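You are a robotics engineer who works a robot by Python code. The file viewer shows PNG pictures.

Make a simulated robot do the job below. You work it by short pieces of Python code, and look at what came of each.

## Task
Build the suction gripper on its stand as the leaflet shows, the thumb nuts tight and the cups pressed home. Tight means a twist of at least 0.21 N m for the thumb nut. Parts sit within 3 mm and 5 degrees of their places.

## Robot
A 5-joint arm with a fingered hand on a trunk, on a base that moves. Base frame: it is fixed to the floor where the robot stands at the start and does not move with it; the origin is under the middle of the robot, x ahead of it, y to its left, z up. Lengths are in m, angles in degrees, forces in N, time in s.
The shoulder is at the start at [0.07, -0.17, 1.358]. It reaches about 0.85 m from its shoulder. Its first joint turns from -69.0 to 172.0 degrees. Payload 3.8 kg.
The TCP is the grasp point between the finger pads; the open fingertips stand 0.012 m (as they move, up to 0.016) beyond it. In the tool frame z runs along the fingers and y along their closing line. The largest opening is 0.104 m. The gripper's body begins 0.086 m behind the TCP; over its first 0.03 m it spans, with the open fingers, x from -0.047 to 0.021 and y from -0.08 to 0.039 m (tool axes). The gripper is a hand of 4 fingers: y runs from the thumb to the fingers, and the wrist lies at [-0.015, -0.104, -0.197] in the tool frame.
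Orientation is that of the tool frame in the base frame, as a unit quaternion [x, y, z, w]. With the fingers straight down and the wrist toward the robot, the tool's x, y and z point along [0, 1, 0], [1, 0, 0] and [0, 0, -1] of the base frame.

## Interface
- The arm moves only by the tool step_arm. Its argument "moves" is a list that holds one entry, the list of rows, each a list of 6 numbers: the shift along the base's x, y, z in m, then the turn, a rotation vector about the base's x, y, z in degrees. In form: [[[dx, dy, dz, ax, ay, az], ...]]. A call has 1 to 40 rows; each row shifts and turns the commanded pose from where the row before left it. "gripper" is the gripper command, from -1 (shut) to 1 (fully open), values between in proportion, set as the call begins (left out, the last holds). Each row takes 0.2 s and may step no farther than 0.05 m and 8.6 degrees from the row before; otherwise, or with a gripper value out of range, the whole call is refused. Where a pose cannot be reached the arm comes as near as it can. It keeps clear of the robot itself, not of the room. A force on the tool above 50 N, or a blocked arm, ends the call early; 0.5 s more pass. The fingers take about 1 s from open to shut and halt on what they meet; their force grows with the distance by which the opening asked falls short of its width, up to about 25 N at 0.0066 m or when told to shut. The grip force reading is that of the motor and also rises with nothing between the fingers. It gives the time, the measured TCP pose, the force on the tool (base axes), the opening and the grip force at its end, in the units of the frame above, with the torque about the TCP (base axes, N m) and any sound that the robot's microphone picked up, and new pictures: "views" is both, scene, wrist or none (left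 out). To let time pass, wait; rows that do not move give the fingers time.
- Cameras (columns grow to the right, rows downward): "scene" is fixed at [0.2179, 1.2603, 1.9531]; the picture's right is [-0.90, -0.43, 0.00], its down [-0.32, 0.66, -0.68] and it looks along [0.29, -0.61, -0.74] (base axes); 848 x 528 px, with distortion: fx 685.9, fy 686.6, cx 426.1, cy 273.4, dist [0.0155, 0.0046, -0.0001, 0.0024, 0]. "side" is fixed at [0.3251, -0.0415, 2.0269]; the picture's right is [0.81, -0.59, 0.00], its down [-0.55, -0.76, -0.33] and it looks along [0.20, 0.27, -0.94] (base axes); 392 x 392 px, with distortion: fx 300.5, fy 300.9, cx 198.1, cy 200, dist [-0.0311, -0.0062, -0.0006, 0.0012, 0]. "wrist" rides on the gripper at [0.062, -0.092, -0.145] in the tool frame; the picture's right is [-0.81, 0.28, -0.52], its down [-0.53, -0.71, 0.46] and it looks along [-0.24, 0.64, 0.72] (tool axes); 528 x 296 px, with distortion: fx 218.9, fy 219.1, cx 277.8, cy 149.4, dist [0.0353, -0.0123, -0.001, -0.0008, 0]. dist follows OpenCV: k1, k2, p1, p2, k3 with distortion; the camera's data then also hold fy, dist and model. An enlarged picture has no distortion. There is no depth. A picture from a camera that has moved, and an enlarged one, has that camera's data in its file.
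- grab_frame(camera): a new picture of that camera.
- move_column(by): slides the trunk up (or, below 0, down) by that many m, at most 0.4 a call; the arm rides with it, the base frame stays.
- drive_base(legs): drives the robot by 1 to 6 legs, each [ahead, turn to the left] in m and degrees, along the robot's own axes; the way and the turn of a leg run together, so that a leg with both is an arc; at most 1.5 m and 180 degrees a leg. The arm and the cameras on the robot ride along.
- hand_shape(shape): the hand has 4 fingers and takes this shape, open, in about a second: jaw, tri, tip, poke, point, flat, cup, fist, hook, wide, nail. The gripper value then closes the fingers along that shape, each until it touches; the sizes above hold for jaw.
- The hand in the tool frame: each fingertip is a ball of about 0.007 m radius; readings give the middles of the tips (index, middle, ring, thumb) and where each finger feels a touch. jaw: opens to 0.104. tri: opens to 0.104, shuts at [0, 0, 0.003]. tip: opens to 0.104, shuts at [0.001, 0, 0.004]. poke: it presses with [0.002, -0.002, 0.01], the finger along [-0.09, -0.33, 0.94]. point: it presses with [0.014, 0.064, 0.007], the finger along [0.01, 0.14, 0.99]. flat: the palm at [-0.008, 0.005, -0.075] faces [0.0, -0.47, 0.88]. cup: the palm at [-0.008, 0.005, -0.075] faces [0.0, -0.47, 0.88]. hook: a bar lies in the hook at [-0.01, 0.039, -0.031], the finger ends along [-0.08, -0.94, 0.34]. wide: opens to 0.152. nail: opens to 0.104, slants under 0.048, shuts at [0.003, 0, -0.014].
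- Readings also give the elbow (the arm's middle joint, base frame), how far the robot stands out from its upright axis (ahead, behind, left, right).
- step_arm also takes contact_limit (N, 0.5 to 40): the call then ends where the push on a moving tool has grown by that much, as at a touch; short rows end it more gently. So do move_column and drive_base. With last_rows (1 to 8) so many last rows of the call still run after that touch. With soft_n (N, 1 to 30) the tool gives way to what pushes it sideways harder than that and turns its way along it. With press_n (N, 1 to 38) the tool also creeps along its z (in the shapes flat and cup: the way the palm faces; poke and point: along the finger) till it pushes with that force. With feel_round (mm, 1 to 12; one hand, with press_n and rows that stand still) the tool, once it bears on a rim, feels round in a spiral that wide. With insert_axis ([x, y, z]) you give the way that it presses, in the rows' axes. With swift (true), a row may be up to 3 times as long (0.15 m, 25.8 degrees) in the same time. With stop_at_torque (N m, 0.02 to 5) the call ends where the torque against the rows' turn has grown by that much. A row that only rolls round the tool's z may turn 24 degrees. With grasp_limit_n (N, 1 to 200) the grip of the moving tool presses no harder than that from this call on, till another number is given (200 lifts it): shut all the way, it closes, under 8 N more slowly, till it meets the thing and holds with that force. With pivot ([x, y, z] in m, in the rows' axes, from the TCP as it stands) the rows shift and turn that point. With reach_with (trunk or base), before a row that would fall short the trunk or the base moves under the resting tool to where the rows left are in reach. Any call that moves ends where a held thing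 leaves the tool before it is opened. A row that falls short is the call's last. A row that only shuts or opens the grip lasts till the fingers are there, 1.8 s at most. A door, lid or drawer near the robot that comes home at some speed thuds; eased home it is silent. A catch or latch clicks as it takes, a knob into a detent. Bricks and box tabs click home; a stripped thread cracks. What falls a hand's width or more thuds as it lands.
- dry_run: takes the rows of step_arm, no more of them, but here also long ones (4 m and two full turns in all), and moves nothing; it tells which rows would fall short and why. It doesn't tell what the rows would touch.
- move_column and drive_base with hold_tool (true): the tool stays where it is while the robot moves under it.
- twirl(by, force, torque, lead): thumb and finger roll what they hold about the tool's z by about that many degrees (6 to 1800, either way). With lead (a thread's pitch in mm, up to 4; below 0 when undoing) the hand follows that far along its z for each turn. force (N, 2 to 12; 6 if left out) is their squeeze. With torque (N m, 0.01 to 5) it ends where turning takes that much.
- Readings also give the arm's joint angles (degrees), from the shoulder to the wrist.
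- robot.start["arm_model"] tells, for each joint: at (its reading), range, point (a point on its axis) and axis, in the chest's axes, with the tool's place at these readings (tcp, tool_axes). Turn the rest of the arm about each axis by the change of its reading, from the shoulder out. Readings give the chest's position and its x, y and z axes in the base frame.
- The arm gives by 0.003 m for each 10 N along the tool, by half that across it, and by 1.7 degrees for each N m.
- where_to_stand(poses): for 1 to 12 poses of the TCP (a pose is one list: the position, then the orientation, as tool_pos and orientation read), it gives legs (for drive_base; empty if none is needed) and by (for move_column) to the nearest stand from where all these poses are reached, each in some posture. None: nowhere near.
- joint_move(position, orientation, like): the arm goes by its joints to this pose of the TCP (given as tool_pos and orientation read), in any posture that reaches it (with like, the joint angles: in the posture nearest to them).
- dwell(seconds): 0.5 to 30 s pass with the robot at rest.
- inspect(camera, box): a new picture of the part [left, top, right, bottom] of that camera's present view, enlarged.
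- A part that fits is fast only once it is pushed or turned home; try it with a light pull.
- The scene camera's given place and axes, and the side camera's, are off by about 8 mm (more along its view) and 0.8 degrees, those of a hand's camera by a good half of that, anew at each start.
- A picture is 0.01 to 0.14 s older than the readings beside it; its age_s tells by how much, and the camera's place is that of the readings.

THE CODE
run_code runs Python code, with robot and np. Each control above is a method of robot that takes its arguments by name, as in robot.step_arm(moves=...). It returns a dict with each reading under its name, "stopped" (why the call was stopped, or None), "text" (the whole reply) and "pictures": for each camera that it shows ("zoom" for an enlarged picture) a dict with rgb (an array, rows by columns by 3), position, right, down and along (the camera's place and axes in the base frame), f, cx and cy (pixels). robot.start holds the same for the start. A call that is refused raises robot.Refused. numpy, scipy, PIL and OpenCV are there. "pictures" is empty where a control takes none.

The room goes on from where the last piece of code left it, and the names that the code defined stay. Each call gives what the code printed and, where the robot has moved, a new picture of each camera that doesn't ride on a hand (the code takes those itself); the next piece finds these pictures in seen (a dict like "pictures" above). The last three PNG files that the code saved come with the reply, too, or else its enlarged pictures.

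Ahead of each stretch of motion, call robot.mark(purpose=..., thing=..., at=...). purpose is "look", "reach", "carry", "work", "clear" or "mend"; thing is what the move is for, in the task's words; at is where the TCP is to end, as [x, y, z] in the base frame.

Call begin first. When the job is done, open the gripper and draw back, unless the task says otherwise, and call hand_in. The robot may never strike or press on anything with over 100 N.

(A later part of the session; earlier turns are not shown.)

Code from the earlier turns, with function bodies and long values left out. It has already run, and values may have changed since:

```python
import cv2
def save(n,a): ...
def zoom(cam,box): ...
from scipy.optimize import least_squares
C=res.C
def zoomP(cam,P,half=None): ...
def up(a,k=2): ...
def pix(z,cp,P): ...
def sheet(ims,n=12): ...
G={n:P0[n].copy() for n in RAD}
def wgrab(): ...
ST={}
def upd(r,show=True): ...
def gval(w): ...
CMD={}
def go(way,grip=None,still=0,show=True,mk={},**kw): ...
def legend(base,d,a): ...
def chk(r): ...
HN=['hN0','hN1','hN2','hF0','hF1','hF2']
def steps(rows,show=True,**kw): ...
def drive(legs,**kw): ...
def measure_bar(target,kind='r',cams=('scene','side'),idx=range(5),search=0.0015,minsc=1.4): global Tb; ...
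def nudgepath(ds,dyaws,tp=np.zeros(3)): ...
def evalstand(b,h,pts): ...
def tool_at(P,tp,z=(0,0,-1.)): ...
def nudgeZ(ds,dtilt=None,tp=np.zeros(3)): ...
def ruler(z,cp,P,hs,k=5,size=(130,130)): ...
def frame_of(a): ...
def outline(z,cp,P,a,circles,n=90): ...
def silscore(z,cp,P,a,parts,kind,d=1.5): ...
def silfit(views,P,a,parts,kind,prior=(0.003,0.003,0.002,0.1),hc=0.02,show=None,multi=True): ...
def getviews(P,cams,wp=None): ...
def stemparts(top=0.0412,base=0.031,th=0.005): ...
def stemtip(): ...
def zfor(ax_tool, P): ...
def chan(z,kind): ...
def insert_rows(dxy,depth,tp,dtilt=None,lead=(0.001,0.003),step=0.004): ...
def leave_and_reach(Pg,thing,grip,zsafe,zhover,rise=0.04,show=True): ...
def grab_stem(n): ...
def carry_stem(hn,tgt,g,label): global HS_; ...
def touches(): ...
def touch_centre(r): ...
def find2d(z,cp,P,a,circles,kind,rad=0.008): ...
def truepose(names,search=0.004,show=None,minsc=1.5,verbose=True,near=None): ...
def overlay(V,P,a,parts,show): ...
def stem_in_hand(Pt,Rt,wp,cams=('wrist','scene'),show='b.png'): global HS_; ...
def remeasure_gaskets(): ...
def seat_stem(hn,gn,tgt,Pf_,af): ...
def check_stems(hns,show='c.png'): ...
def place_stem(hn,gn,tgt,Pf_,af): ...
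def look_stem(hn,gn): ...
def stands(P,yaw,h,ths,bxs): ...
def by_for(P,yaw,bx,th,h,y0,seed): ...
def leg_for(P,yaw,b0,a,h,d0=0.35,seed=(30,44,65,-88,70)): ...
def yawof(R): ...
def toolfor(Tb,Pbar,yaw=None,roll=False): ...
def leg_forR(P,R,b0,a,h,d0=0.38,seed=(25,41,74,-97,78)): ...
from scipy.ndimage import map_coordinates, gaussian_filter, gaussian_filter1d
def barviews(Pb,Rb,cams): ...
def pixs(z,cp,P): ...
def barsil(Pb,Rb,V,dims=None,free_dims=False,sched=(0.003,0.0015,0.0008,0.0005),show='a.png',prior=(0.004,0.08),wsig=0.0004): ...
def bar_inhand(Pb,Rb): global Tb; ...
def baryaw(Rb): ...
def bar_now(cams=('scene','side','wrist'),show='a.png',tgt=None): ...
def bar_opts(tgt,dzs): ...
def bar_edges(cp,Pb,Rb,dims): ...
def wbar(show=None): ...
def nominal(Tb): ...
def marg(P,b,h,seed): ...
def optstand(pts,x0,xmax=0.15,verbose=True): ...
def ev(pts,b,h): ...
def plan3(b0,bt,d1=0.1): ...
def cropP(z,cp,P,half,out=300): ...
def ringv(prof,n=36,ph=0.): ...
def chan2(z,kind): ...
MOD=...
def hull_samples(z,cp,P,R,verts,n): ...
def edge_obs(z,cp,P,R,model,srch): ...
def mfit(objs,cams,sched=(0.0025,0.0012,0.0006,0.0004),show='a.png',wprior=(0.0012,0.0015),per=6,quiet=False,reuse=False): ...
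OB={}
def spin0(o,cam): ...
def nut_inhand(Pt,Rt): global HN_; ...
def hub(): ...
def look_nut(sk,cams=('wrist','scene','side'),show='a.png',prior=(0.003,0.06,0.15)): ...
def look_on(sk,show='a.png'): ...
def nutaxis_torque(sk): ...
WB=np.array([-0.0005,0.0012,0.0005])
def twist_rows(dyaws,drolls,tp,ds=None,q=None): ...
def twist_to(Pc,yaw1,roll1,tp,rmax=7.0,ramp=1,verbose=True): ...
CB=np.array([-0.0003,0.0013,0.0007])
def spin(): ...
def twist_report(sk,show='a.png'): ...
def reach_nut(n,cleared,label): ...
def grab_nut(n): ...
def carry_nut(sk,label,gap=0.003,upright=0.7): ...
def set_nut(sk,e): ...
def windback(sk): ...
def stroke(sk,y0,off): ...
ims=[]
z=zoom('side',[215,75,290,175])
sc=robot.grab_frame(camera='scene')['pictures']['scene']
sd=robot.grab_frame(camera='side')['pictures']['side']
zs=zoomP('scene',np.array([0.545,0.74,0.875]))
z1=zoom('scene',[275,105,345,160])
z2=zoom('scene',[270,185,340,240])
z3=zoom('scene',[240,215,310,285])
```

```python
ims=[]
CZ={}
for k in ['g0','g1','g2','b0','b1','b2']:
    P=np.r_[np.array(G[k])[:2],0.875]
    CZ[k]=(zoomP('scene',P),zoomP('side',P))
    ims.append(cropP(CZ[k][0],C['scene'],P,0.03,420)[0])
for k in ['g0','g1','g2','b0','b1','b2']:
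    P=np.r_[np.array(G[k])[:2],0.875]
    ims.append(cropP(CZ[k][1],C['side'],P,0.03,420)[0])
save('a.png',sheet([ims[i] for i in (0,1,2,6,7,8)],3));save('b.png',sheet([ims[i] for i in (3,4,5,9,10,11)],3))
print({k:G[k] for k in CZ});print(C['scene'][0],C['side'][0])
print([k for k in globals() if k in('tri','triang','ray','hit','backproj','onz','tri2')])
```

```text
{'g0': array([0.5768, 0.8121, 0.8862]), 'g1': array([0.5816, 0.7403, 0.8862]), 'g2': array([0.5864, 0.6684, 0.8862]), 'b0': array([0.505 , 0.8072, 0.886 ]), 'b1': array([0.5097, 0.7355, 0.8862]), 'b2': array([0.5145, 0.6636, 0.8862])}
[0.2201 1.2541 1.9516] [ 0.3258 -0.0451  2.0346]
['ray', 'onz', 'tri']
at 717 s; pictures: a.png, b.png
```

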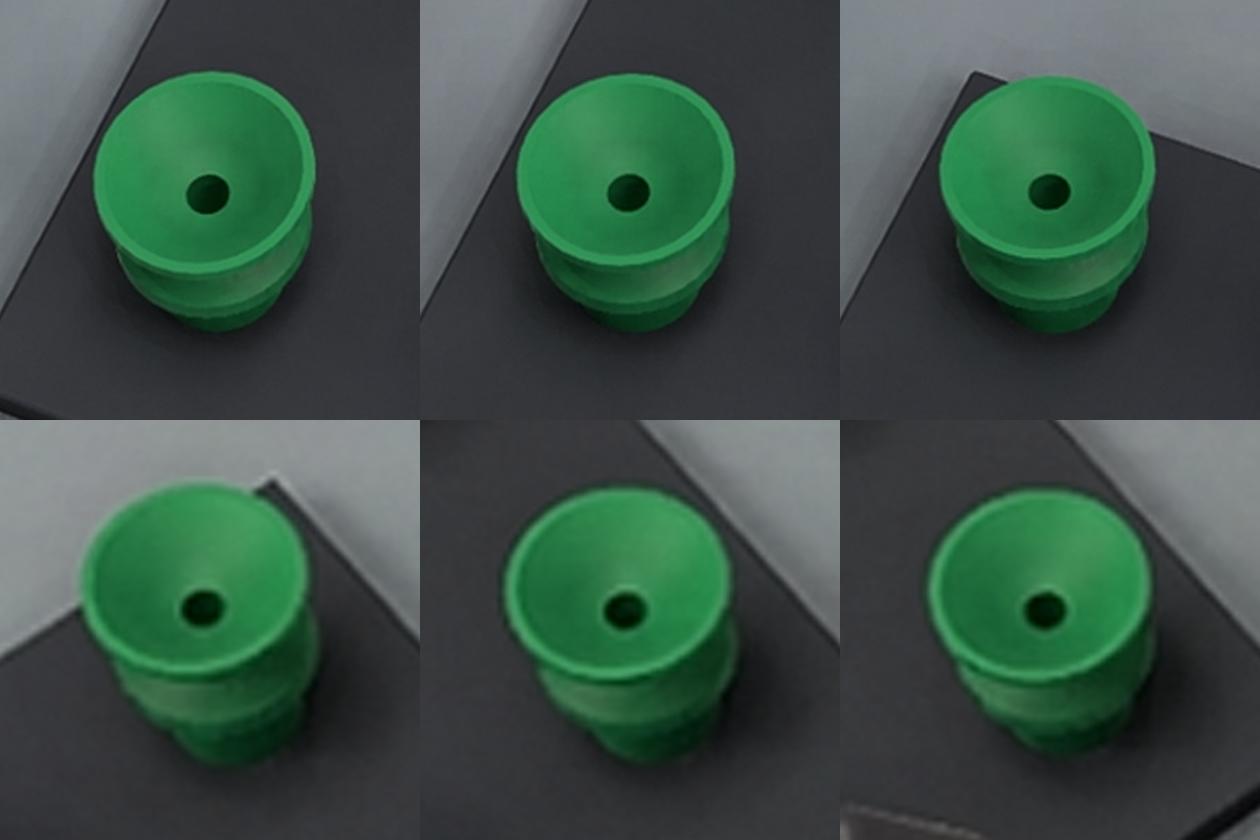

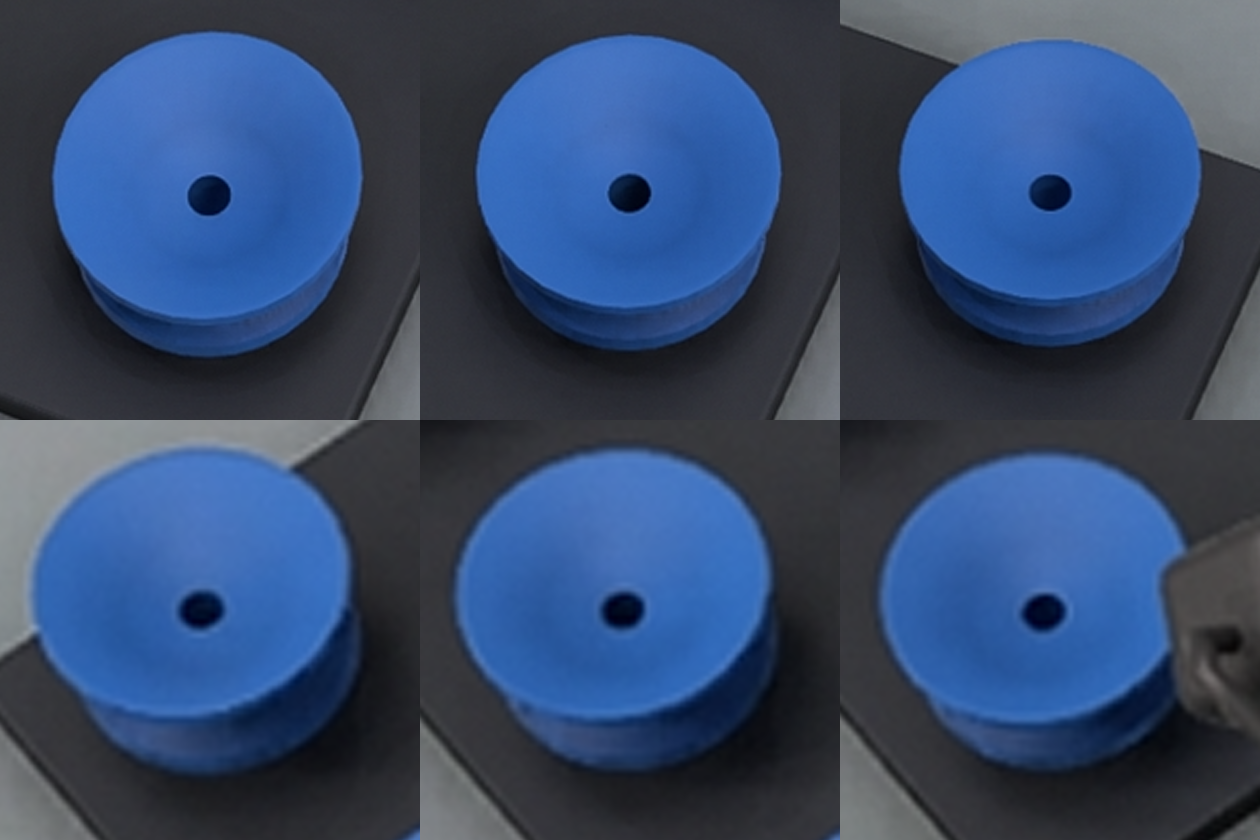

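```python
def contour(z,cp,P,kind,half=0.03,thr=None,dark=False):
    im,M=cropP(z,cp,P,half,600);a=gaussian_filter(im.astype(float),(1,1,0));R_,G_,B_=a[...,0],a[...,1],a[...,2];s=a.sum(2)+25
    g=(B_-R_)/s if kind=='blue' else 2*(G_-R_)/s
    m=(g>(thr or (0.17 if kind=='blue' else 0.27))).astype(np.uint8)
    cs,_=cv2.findContours(m,cv2.RETR_EXTERNAL,cv2.CHAIN_APPROX_NONE);c=max(cs,key=cv2.contourArea)[:,0].astype(float)
    v=a.max(2);mm=np.zeros_like(m);cv2.drawContours(mm,[c.astype(np.int32)],0,1,-1);mm=cv2.erode(mm,np.ones((61,61)))
    t=(np.percentile(v[mm>0],0.5)+np.median(v[mm>0]))/2
    hs,_=cv2.findContours(((v<t)&(mm>0)).astype(np.uint8),cv2.RETR_EXTERNAL,cv2.CHAIN_APPROX_NONE);h=max(hs,key=cv2.contourArea)[:,0].astype(float)
    inv=lambda c:(c-M[:,2])/M[0,0]
    return inv(c[::12]),inv(h[::6]),im,M
def sdist(z,cp,P,parts,pts):
    ds=[]
    for pr in parts:
        u=pix(z,cp,P+ringv(pr,48)).astype(np.float32);hull=cv2.convexHull(u)
        ds.append([-cv2.pointPolygonTest(hull,(float(p[0]),float(p[1])),True) for p in pts])
    return np.min(ds,0)*np.linalg.norm(P-cp[0])/z['f']*1e3
OBS={k:[(z,C[c])+contour(z,C[c],np.r_[G[k][:2],0.875],'blue' if k[0]=='b' else 'green') for z,c in zip(CZ[k],('scene','side'))] for k in CZ}
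def prof(x):
    r1,r2,h2,r3,h3,rh,hh=np.array(x)*1e-3
    return [[(r1,0),(r1,-0.0008)],[(r2,h2+0.001),(r2,h2-0.001)],[(r3,h3),(r3,h2)],[(r1,-0.0008),(r2*0.7,h2/2)],[(r2*0.7,h2/2),(r2,h2+0.001)]],[[(rh,hh),(rh,hh+1e-5)]]
FIT={}
for col,ks,x0 in(('g',['g0','g1','g2'],[15.5,14,-16,9.5,-34,3,-7]),('b',['b0','b1','b2'],[21.5,19.5,-16,9.5,-34,3,-7])):
    def f(x):
        o=[];pa,ho=prof(x[:7])
        for i,k in enumerate(ks):
            P=np.r_[G[k][:2]+x[8+2*i:10+2*i]*1e-3,0.886+x[7]*1e-3]
            for z,cp,c,h,im,M in OBS[k]:
                o+=[sdist(z,cp,P,pa,c),sdist(z,cp,P,ho,h)]
        return np.r_[np.concatenate(o),0.02*(x[:7]-x0)]
    s=least_squares(f,np.r_[x0,np.zeros(7)+0.01],loss='soft_l1',f_scale=0.2,diff_step=None,x_scale=1,jac=lambda x:np.stack([(f(x+e*0.05)-f(x-e*0.05))/0.1 for e in np.eye(14)],1),max_nfev=25)
    print(col,s.x.round(2),np.median(abs(s.fun)));FIT[col]=s.x
ims=[]
for k in ('g1','b1'):
    x=FIT[k[0]];P=np.r_[G[k][:2]+x[10:12]*1e-3,0.886+x[7]*1e-3];pa,ho=prof(x[:7])
    for z,cp,c,h,im,M in OBS[k]:
        im=im.copy()
        for pr in pa[:3]+ho:
            for p in pix(z,cp,P+ringv(pr,48))@M[:,:2].T+M[:,2]:cv2.circle(im,tuple(map(int,p)),1,(255,255,0),-1)
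        for p in c@M[:,:2].T+M[:,2]:cv2.circle(im,tuple(map(int,p)),2,(255,0,0),-1)
        ims.append(im)
save('a.png',sheet(ims,2))
```

```text
g [ 15.49  12.65 -20.62 -12.97   2.41   8.69 -19.63  -0.23   0.    -0.02   0.    -0.08   0.03   0.15] 0.41237333998763687
b [ 21.45  18.99 -15.81   9.78 -29.06  10.72 -22.69  -0.18   0.09  -0.07   0.24   0.01   0.05   0.21] 0.2837386135879758
at 717 s; pictures: a.png
```

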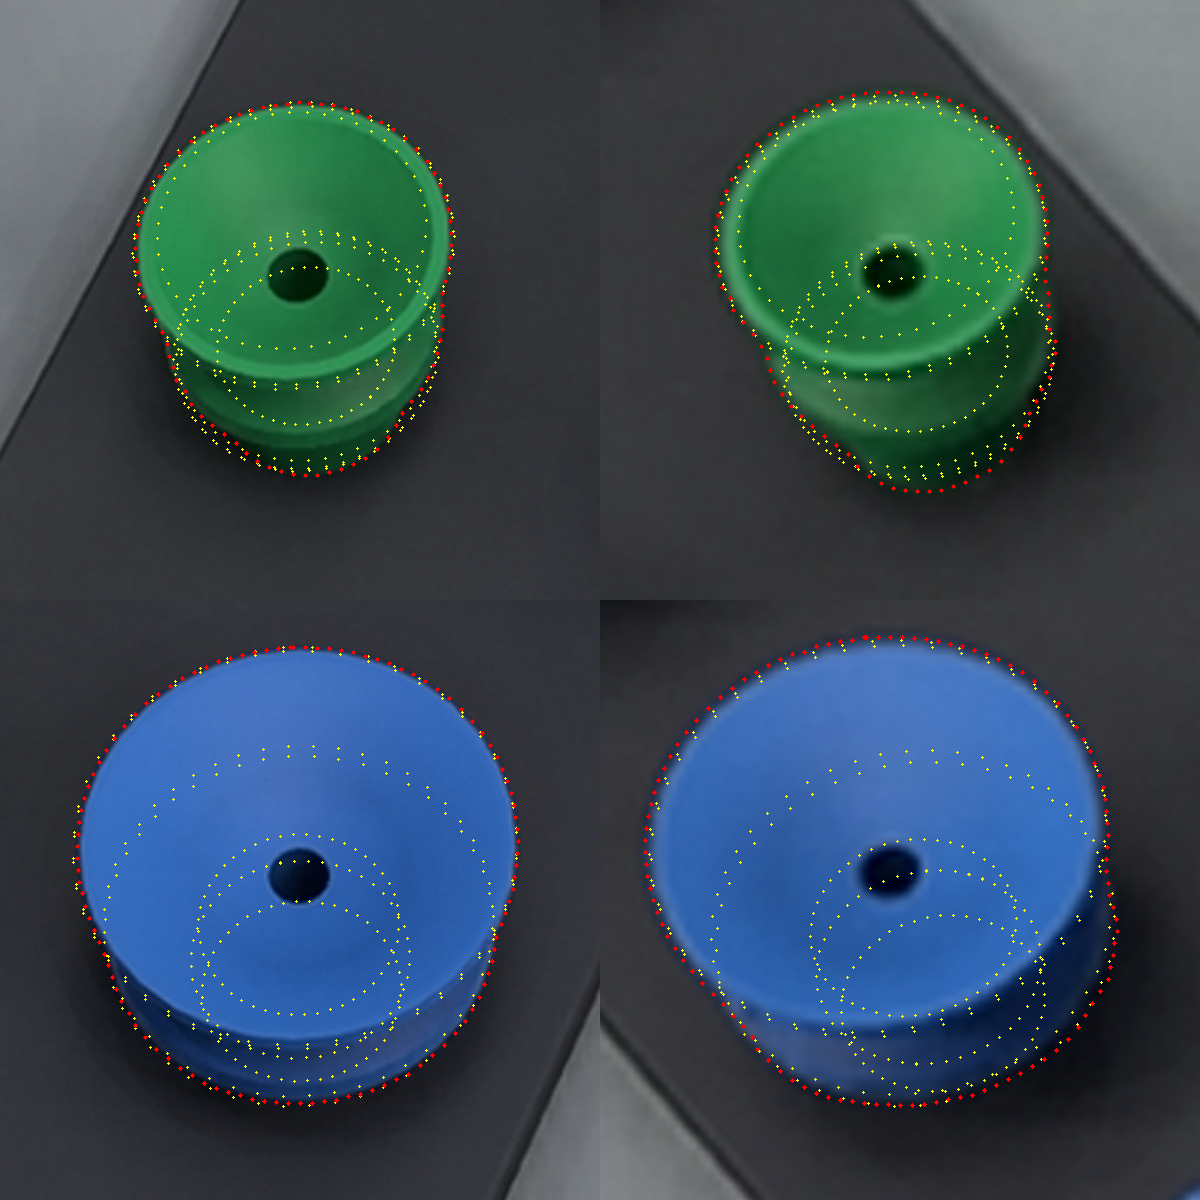

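```python
def hole_c(z,cp,P):
    im,M=cropP(z,cp,P,0.006,300);v=gaussian_filter(im.astype(float).max(2),1.5);t=(np.percentile(v,3)+np.percentile(v,70))/2
    hs,_=cv2.findContours((v<t).astype(np.uint8),cv2.RETR_EXTERNAL,cv2.CHAIN_APPROX_NONE);h=max(hs,key=cv2.contourArea)[:,0].astype(float)
    return (h[::15]-M[:,2])/M[0,0]
for k in OBS:
    OBS[k]=[(z,cp,c,hole_c(z,cp,np.r_[G[k][:2],0.8795]),im,M) for z,cp,c,h,im,M in OBS[k]]
for col,ks,x0 in(('g',['g0','g1','g2'],[15.,13.5,-15,8.5,-33,3,-7]),('b',['b0','b1','b2'],[21.,19,-15.5,8.5,-33,3,-7])):
    def f(x):
        o=[];pa,ho=prof(x[:7])
        for i,k in enumerate(ks):
            P=np.r_[G[k][:2]+x[8+2*i:10+2*i]*1e-3,0.886+x[7]*1e-3]
            for j,(z,cp,c,h,im,M) in enumerate(OBS[k]):
                o+=[(sdist(z,cp,P,pa,c)-(0.25,0.9)[j])*(1,0.5)[j],sdist(z,cp,P,ho,h)]
        return np.r_[np.concatenate(o),0.2*(x[:7]-x0)]
    s=least_squares(f,np.r_[x0,np.zeros(7)+0.01],loss='soft_l1',f_scale=0.2,x_scale=1,jac=lambda x:np.stack([(f(x+e*0.05)-f(x-e*0.05))/0.1 for e in np.eye(14)],1),max_nfev=25)
    print(col,s.x.round(2),np.median(abs(s.fun)));FIT[col]=s.x
ims=[]
for k in ('g1','b1'):
    x=FIT[k[0]];P=np.r_[G[k][:2]+x[10:12]*1e-3,0.886+x[7]*1e-3];pa,ho=prof(x[:7])
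    for z,cp,c,h,im,M in OBS[k]:
        im=im.copy()
        for pr in pa[:3]+ho:
            for p in pix(z,cp,P+ringv(pr,48))@M[:,:2].T+M[:,2]:cv2.circle(im,tuple(map(int,p)),1,(255,255,0),-1)
        ims.append(im)
save('a.png',sheet(ims,2))
```

```text
g [ 14.99  13.04 -15.82   9.12 -27.91   2.85  -6.28  -0.06  -0.07  -0.01  -0.03  -0.09  -0.06   0.07] 0.08944086845364674
b [ 21.03  18.8  -14.99   7.09 -31.97   2.85  -6.17  -0.17  -0.04   0.03   0.06  -0.02  -0.01   0.11] 0.08799736768565494
at 717 s; pictures: a.png
```

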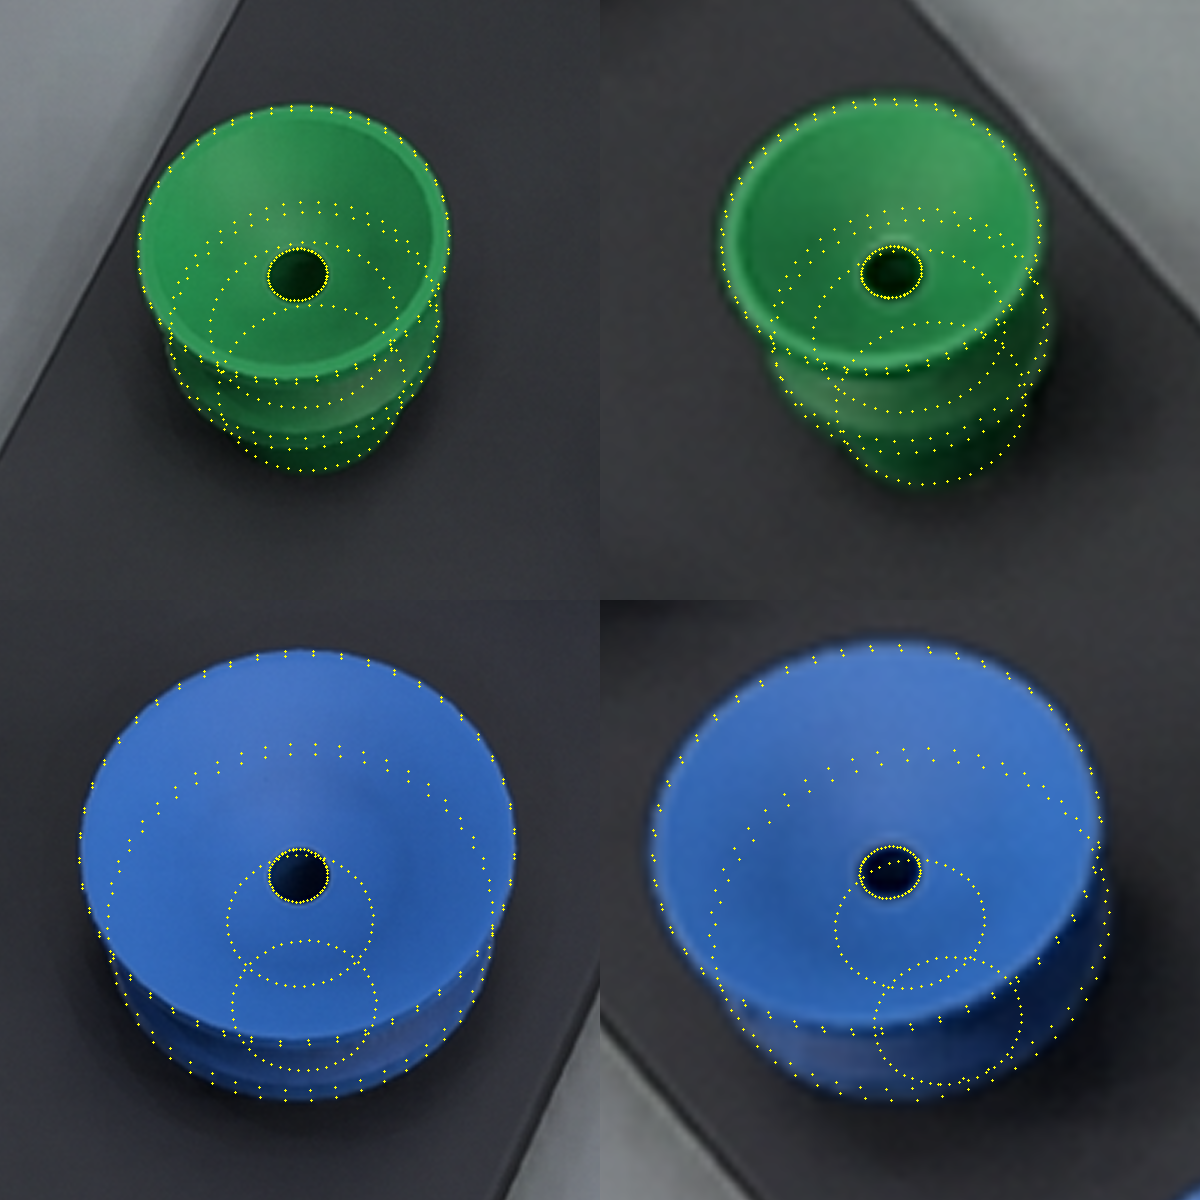

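```python
print(ST['text'])
CUPK=['b0','b1','b2','g0','g1','g2']
cpts=[np.r_[G[k][:2],0.878] for k in ('b0','b2','g0','g2')]+[np.r_[OB[k]['P'][:2],z] for k in('hN0','hN2','hF0','hF2') for z in (0.995,1.04)]+[np.r_[G['b0'][:2],0.95],np.r_[G['b2'][:2],1.03]]
print(ev(cpts,(0.0175,0.7636,5.4),1.337))
for x0 in ([0.0175,0.7636,5.4,1.337],[0.0,0.8,-10,1.35],[0.05,0.6,30,1.35],[0.05,0.5,50,1.35],[-0.03,0.7,15,1.368]):
    try:optstand(cpts,x0)
    except Exception as e:print(e)
```

```text
t: 716.8
tool_pos: [0.5914, 0.4649, 0.9626]
orientation: [0.765, 0.615, 0.141, -0.127]
ft_force: [1.8, -3.5, 2.9]
mean force: [1.48, -3.31, 3.12]
ft_torque: [-0.04, -0.15, 0.3]
gripper_width: 0.0184
finger_force: 24.2
shape: tip
fingertips: [[0.0001, 0.017, 0.0048], [-0.0086, -0.0032, -0.059], [-0.0246, -0.0052, -0.066], [-0.0006, -0.0186, 0.0013]]
touch: [[0.0007, 0.0128, 0.0043], -, -, [0.001, -0.0134, 0.003]]
joint angles: [24.7, 7.9, 0.0, 84.7, 0.0, -69.2, 45.4]
elbow: [0.2202, 0.2877, 1.075]
trunk travel left (down, up): [-0.821, 0.119]
robot x, y, heading: [-0.0869, 0.3732, 26.4]
stands out: [0.682, 0.272, 0.309, 0.309]
chest position: [-0.0867, 0.3715, 1.3686]
chest axes: [[0.8967, 0.4427, 0.0004], [-0.4427, 0.8967, 0.0007], [-0.0001, -0.0008, 1.0]]
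([4, 22, 7, 22, 19, 10, 20, 13, 29, 22, 40, 33, 2, 9], [35, 7, 31, 6, -24, -26, -71, -73, -19, -20, -51, -52, 40, 7])
[-0.014  0.759 20.013  1.451] m [21, 36, 23, 36, 34, 23, 31, 20, 45, 36, 20, 34, 20, 26] yaw [23, 3, 20, 0, -36, -42, -96, -105, -30, -34, -57, -64, 24, -5]
[-0.001  0.801 -6.907  1.326] m [-3, 13, 0, 13, 25, 18, 37, 30, 26, 26, -7, -7, -5, 10] yaw [37, 8, 33, 9, -16, -16, -49, -50, -12, -12, -34, -30, 44, 12]
[ 0.108  0.602 15.167  1.424] m [-5, 8, 0, 12, 21, 15, 14, -1, 31, 27, -6, -12, -8, 3] yaw [59, 32, 53, 30, 6, 5, -62, -74, 3, 2, -166, -162, 69, 42]
[ 0.09   0.526 28.575  1.515] m [6, 15, 10, 19, 35, 28, 2, 5, 37, 38, 13, 26, 3, 12] yaw [56, 38, 51, 34, 15, 13, -105, -81, 9, 7, -141, -54, 60, 42]
[-0.072  0.703 22.451  1.397] m [20, 35, 22, 35, 29, 20, 28, 20, 43, 35, 20, 32, 20, 23] yaw [27, 5, 23, 3, -30, -34, -81, -85, -24, -26, -47, -52, 28, 0]
at 717 s; pictures: none, as the robot has not moved
```

```python
h=ST['h']
for b in [(-0.05,0.72,18),(-0.03,0.74,15),(-0.06,0.74,15),(-0.07,0.70,22),(-0.04,0.70,20),(-0.07,0.76,12),(-0.02,0.78,12),(-0.04,0.78,14),(-0.09,0.72,20)]:
    print(b,*ev(cpts,b,h))
print(ST['base'])
```

```text
(-0.05, 0.72, 18) [16, 32, 19, 32, 24, 16, 23, 16, 37, 30, 36, 42, 15, 17] [29, 5, 25, 4, -29, -32, -79, -82, -23, -25, -51, -54, 30, 1]
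(-0.03, 0.74, 15) [14, 31, 17, 31, 23, 15, 23, 15, 36, 28, 40, 41, 13, 16] [29, 4, 25, 3, -30, -32, -80, -82, -24, -25, -53, -55, 31, 1]
(-0.06, 0.74, 15) [15, 31, 18, 31, 27, 19, 31, 24, 41, 34, 15, 30, 14, 18] [27, 3, 24, 2, -28, -30, -70, -72, -22, -23, -42, -46, 28, 0]
(-0.07, 0.7, 22) [19, 34, 22, 35, 24, 15, 22, 15, 38, 30, 31, 39, 19, 17] [28, 5, 24, 3, -31, -34, -83, -85, -24, -26, -51, -54, 29, 0]
(-0.04, 0.7, 20) [15, 32, 18, 32, 22, 13, 16, 8, 34, 27, 43, 35, 15, 16] [31, 8, 27, 6, -29, -31, -88, -91, -23, -25, -57, -59, 33, 4]
(-0.07, 0.76, 12) [15, 30, 17, 30, 30, 22, 39, 32, 42, 38, -99, -99, 14, 20] [25, 2, 22, 1, -27, -29, -62, -64, -21, -22, -37, -37, 27, -1]
(-0.02, 0.78, 12) [14, 32, 17, 31, 23, 15, 27, 20, 36, 29, 31, 39, 14, 15] [24, 0, 22, -1, -35, -37, -78, -81, -27, -29, -52, -54, 26, -5]
(-0.04, 0.78, 14) [17, 34, 20, 34, 24, 16, 31, 23, 38, 31, -99, 28, 17, 16] [22, -2, 20, -3, -37, -39, -77, -80, -28, -30, -45, -51, 23, -8]
(-0.09, 0.72, 20) [20, 35, 22, 34, 27, 19, 33, 25, 43, 36, -99, 12, 19, 19] [25, 2, 22, 1, -31, -33, -71, -74, -23, -24, -40, -41, 26, -3]
(np.float64(-0.0867), np.float64(0.3715), np.float64(26.27551278555723))
at 717 s; pictures: none, as the robot has not moved
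```

```python
b0=ST['base'];bt=(-0.04,0.73,17.)
def f(x):
    b=legend(legend(legend(b0,0.08,x[0]),x[1],0),0.08,bt[2]-b0[2]-x[0]);return [b[0]-bt[0],b[1]-bt[1]]
x=least_squares(f,[60,0.25],x_scale=[10,.1]).x;legs=[[0.08,x[0]],[x[1],0],[0.08,bt[2]-b0[2]-x[0]]];print(np.round(legs,3))
Pup=np.r_[CMD['P'][:2]+[-0.02,0.0],1.04]
robot.mark(purpose='clear',thing='thumb nut',at=Pup.tolist())
chk(steps([[0]*6],gripper=gval(0.041)))
print(touches())
chk(go([CMD['P']+[0,0,0.04],Pup],mk=dict(vmax=.03,rmax=7,blend=.02)))
OB['nutN1']=dict(OB['nutN3'],name='nutN1',P=np.r_[OB['N1']['P'][:2],0.9668],R=OB['nutN3']['R'].copy())
print({k:v for k,v in OB['nutN1'].items() if k!='model'})
```

```text
[[  0.08   70.861]
 [  0.232   0.   ]
 [  0.08  -80.137]]
t 718.7 P [0.5889 0.4642 0.9623] yaw -12.15 tilt [ 3.25 21.1 ] F [0.8, 0.6, -0.4] T [-0.01, -0.01, -0.01] w 0.0418 gf 0.1 stop None
    mean force: [0.74, -1.25, 0.62] | joints allow a turn about the tool's z of: [0.0, 0.0]
[]
t 720.8 P [0.5689 0.4653 1.0399] yaw 16.67 tilt [-0.04 -0.25] F [0.1, 0.6, 0.3] T [-0.04, 0.02, 0.01] w 0.0415 gf 0.0 stop None
    joints allow a turn about the tool's z of: [0.0, 0.0]
    aim [0.5699 0.4643 1.04  ] yaw 16.59 err [-1.   1.  -0.1] rows 8 margin 27
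{'name': 'nutN1', 'P': array([0.5889, 0.4672, 0.9668]), 'R': array([[ 0.9831, -0.1822,  0.0197],
       [ 0.1822,  0.9833,  0.0057],
       [-0.0204, -0.002 ,  0.9998]])}
at 721 s; pictures: scene, side
```

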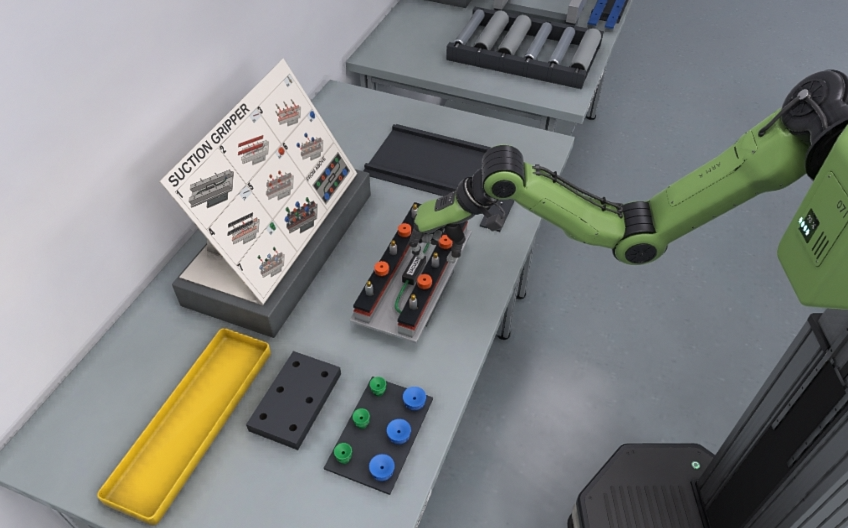

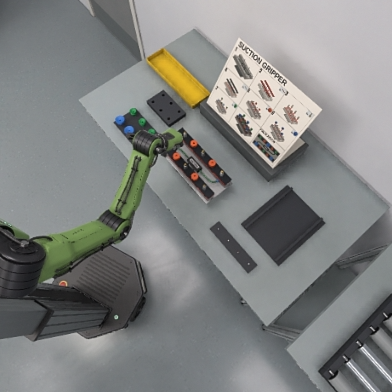

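```python
robot.mark(purpose='reach',thing='blue cup',at=[0.5145,0.6636,0.881])
r=drive(legs)
print(ev(cpts,ST['base'],ST['h']))
```

```text
t 729.2 P [0.6221 0.6928 1.0406] yaw 5.11 tilt [-0.16 -0.01] F [0.9, -0.1, 0.5] T [0.01, 0.0, 0.0] w 0.0415 gf 0.1 stop None
    base [-0.0382  0.7327 15.0159] 1.3685 cmd-read [ 0.1  0.2 -0.9]
([14, 30, 16, 30, 25, 16, 25, 17, 37, 30, 37, 42, 12, 17], [29, 5, 26, 4, -28, -30, -76, -79, -22, -23, -50, -53, 31, 2])
at 729 s; pictures: scene, side
```

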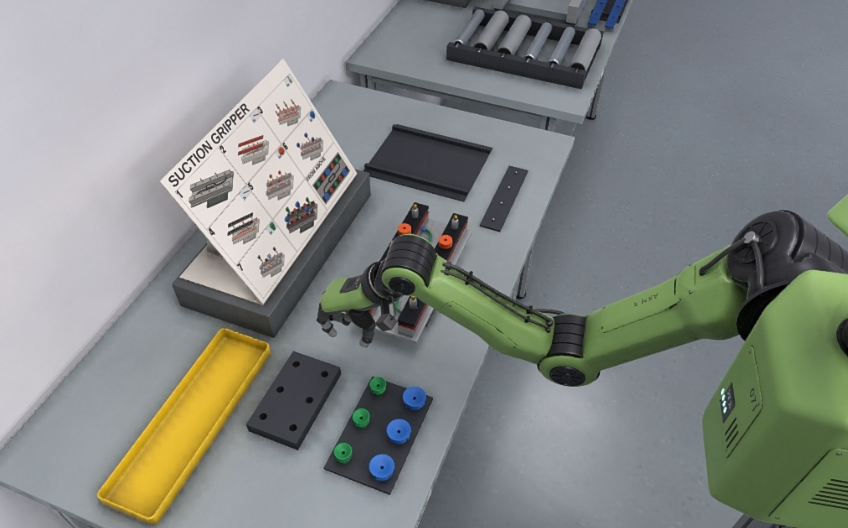

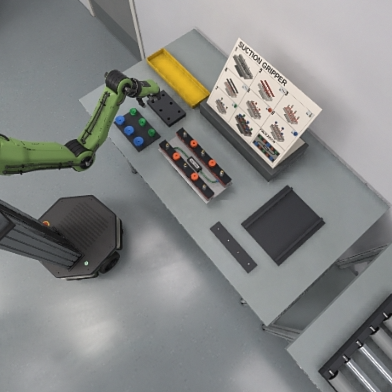

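```python
def edge_obs(z,cp,P,R,model,srch):
    out=[];sc=z['f']/np.linalg.norm(P-cp[0]);cup=model[0][1] in('blue','green')
    if cup:hulls=[cv2.convexHull(pix(z,cp,P+m[0]@R.T).astype(np.float32)) if m[1]!='hole' else None for m in model]
    for j,(verts,kind,mins,keep) in enumerate(model):
        size=np.ptp(verts,axis=0).max();p,u,N,L=hull_samples(z,cp,P,R,verts,int(np.clip(size*2600,24,70)));g=chan2(z,'dark' if kind=='hole' else kind);H,W=g.shape
        s=np.linspace(-1,1,41);rr=max(min(srch,size*0.45)*sc,2.5);X=u[:,None]+N[:,None]*(s*rr)[None,:,None];dd=max(1.8,0.00025*sc)*N[:,None]
        smp=lambda X:map_coordinates(g,[X[...,1],X[...,0]],order=1,mode='nearest')
        gr=smp(X-dd)-smp(X+dd);k=np.argmax(gr*(1-0.3*s**2),1);i=np.arange(len(u));kk=np.clip(k,1,39)
        off=np.clip(0.5*(gr[i,kk-1]-gr[i,kk+1])/np.minimum(gr[i,kk-1]-2*gr[i,kk]+gr[i,kk+1],-1e-9),-1,1);e=u+N*((s[kk]+off*0.05)*rr)[:,None]
        ok=(k>0)&(k<40)&(gr[i,k]>mins)&(e.min(1)>4)&(e[:,0]<W-5)&(e[:,1]<H-5)
        if keep:ok&=keep(p)
        if kind=='dark':ok&=map_coordinates(chan(z,'orange'),(e+N*dd[:,0].max()*2).T[::-1],order=1,mode='nearest')>0.2
        if kind=='hole':ok&=map_coordinates(chan(z,model[0][1]),(e+N*dd[:,0].max()*2).T[::-1],order=1,mode='nearest')>0.2
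        elif cup:
            for jj,hl in enumerate(hulls):
                if jj!=j and hl is not None:ok&=np.array([cv2.pointPolygonTest(hl,(float(a[0]),float(a[1])),True)<-0.0003*sc for a in u])
        out.append((p,u,N,e,ok))
    return [np.concatenate(k) for k in zip(*out)],sc
def cupmodel(col,r1,r2,h2,r3,H,rh=2.9,hh=-6.2):
    m=lambda pr,n=48:ringv(np.array(pr)*1e-3,n)
    return [(m([(r1,0),(r1,-0.8)]),col,0.07,None),(m([(r2,h2+1),(r2,h2-1)]),col,0.07,None),(m([(r3,-H),(r3,h2-4)]),col,0.07,None),(m([(rh,hh)],24),'hole',0.06,None)]
MOD['cupb']=cupmodel('blue',21.1,18.9,-15,8.5,30);MOD['cupg']=cupmodel('green',15.1,13.4,-15.3,8.7,29.5)
for k in CUPK:OB[k]=dict(name=k,model=MOD['cup'+k[0]] if not isinstance(OB['hN0']['model'],str) else 'cup'+k[0],P=np.r_[G[k][:2],0.886],R=np.eye(3))
print(type(OB['hN0']['model']),OB['hN0'].keys(),OB['nutN1'].get('prior'))
import copy
tmp=[dict(OB[k],P=OB[k]['P'].copy(),R=OB[k]['R'].copy(),prior=(0.002,0.002,0.01)) for k in HN]
mfit(tmp,('scene','side'),show='a.png')
for t in tmp:print(t['name'],((t['P']-OB[t['name']]['P'])*1e3).round(2))
tmp=[dict(OB[k],P=OB[k]['P'].copy(),R=OB[k]['R'].copy(),prior=(0.002,0.02,0.01)) for k in CUPK]
mfit(tmp,('scene','side'),show='b.png')
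for t in tmp:print(t['name'],((t['P']-OB[t['name']]['P'])*1e3).round(2))
save('c.png',np.hstack([up(zoomP('side',OB[k]['P'])['rgb'],2) for k in('F1','N3')]))
```

```text
<class 'str'> dict_keys(['name', 'model', 'P', 'R', 'P0', 'R0', 'x']) None
hN0 [ 0.25 -0.11 -0.27]
hN1 [ 0.17  0.05 -0.21]
hN2 [-0.01 -0.01 -0.15]
hF0 [ 0.52 -0.13 -0.16]
hF1 [ 0.25  0.1  -0.14]
hF2 [-0.11 -0.16 -0.3 ]
b0 [ 0.11 -0.26 -0.37]
b1 [-0.14  0.14  0.53]
b2 [-0.12  0.27  0.35]
g0 [ 0.08 -0.12  0.04]
g1 [ 0.04 -0.05  0.32]
g2 [0.02 0.1  0.24]
at 729 s; pictures: a.png, b.png, c.png
```

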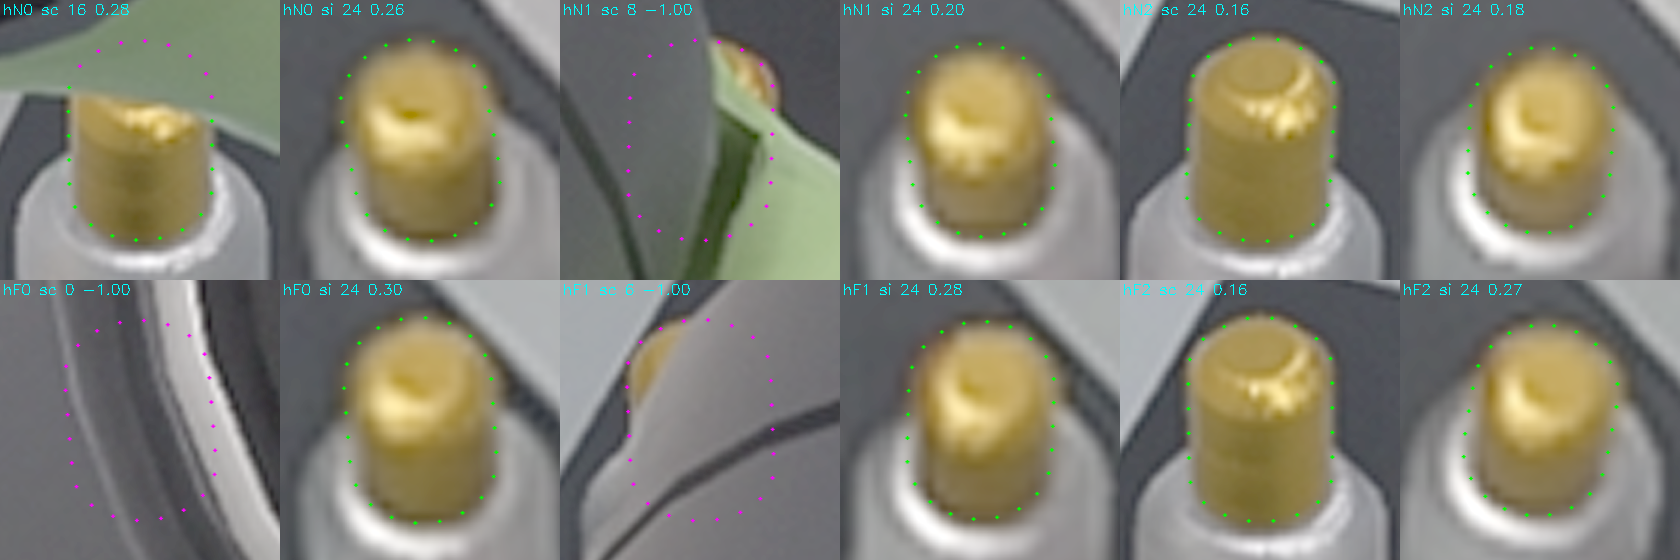

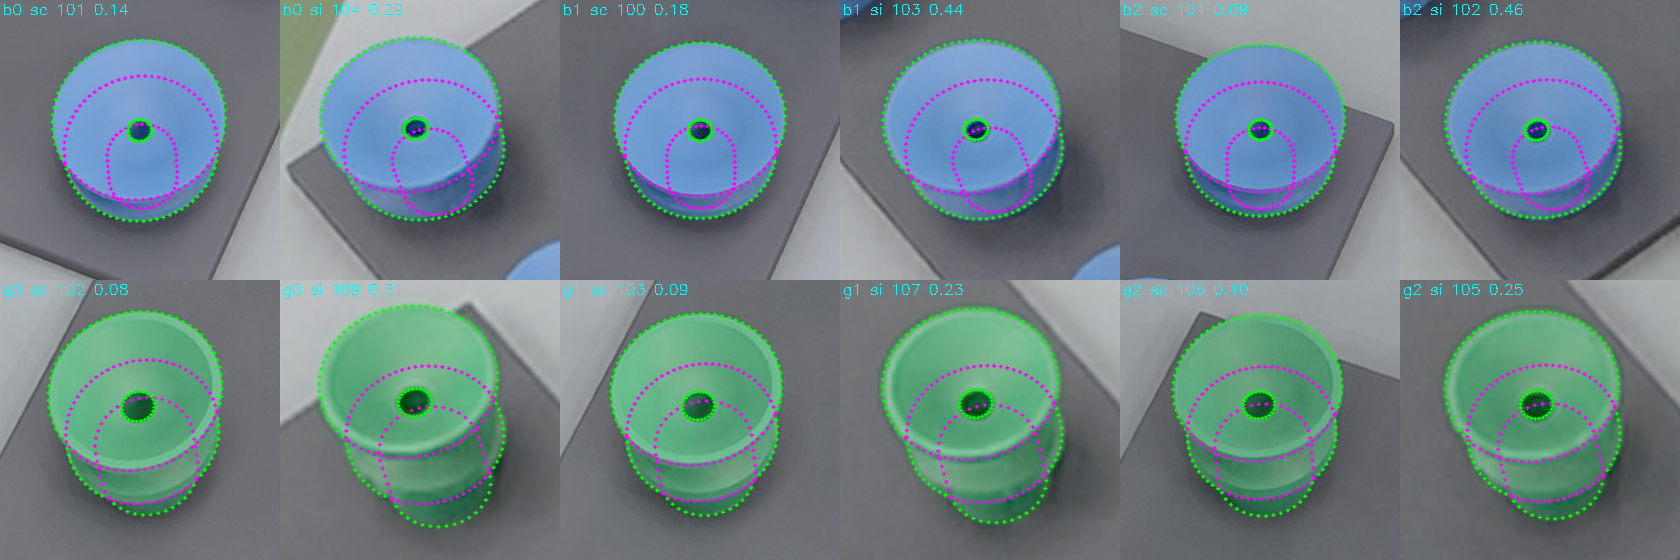

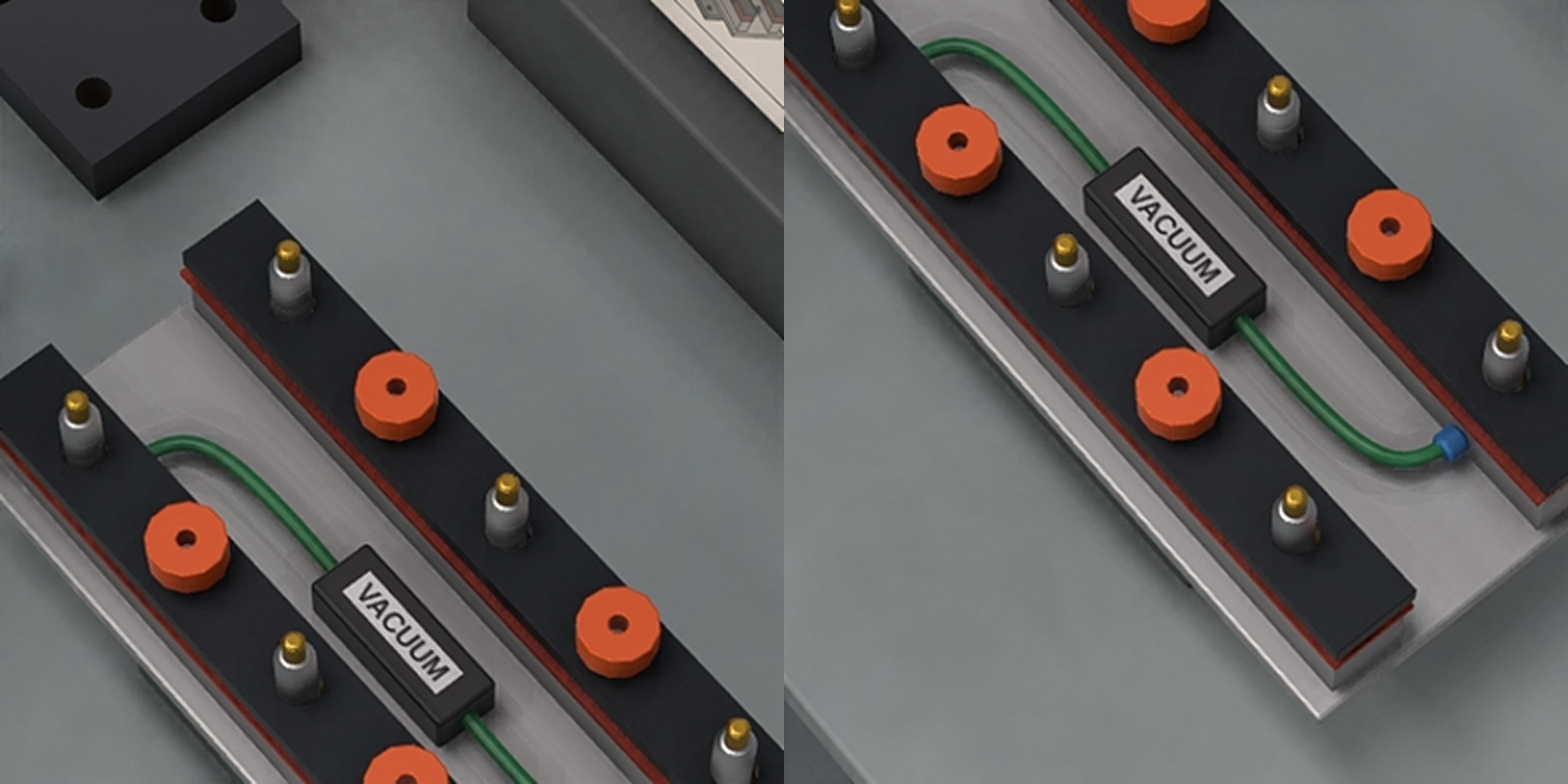

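```python
r=upd(robot.hand_shape(shape='tri'));print(r['fingertips'])
Pt,Rt=mfit([OB[k] for k in CUPK]+[OB[k] for k in HN],('wrist',),show='a.png')
print('true-read',((Pt-ST['P'])*1e3).round(2),'true-cmd',((Pt-CMD['P'])*1e3).round(2),WB,CB)
save('b.png',up(wgrab()['rgb'],3))
```

```text
t 730.1 P [0.6222 0.6928 1.0406] yaw 5.19 tilt [-0.16 -0.01] F [-0.2, -0.7, 0.1] T [0.01, 0.01, 0.03] w 0.0977 gf 0.1 stop None
[[0.0084, 0.058, 0.0033], [-0.0095, 0.0556, 0.0054], [-0.025, -0.0066, -0.0564], [0.0005, -0.0583, 0.0025]]
   true-read [-1.   1.5  0.8] [-0.06 -0.04 -0.07] true-cmd [-1.   1.3  1.6]
true-read [-0.97  1.54  0.77] true-cmd [-0.96  1.31  1.65] [-0.0005  0.0012  0.0005] [-0.0003  0.0013  0.0007]
at 730 s; pictures: scene, side, a.png, b.png
```

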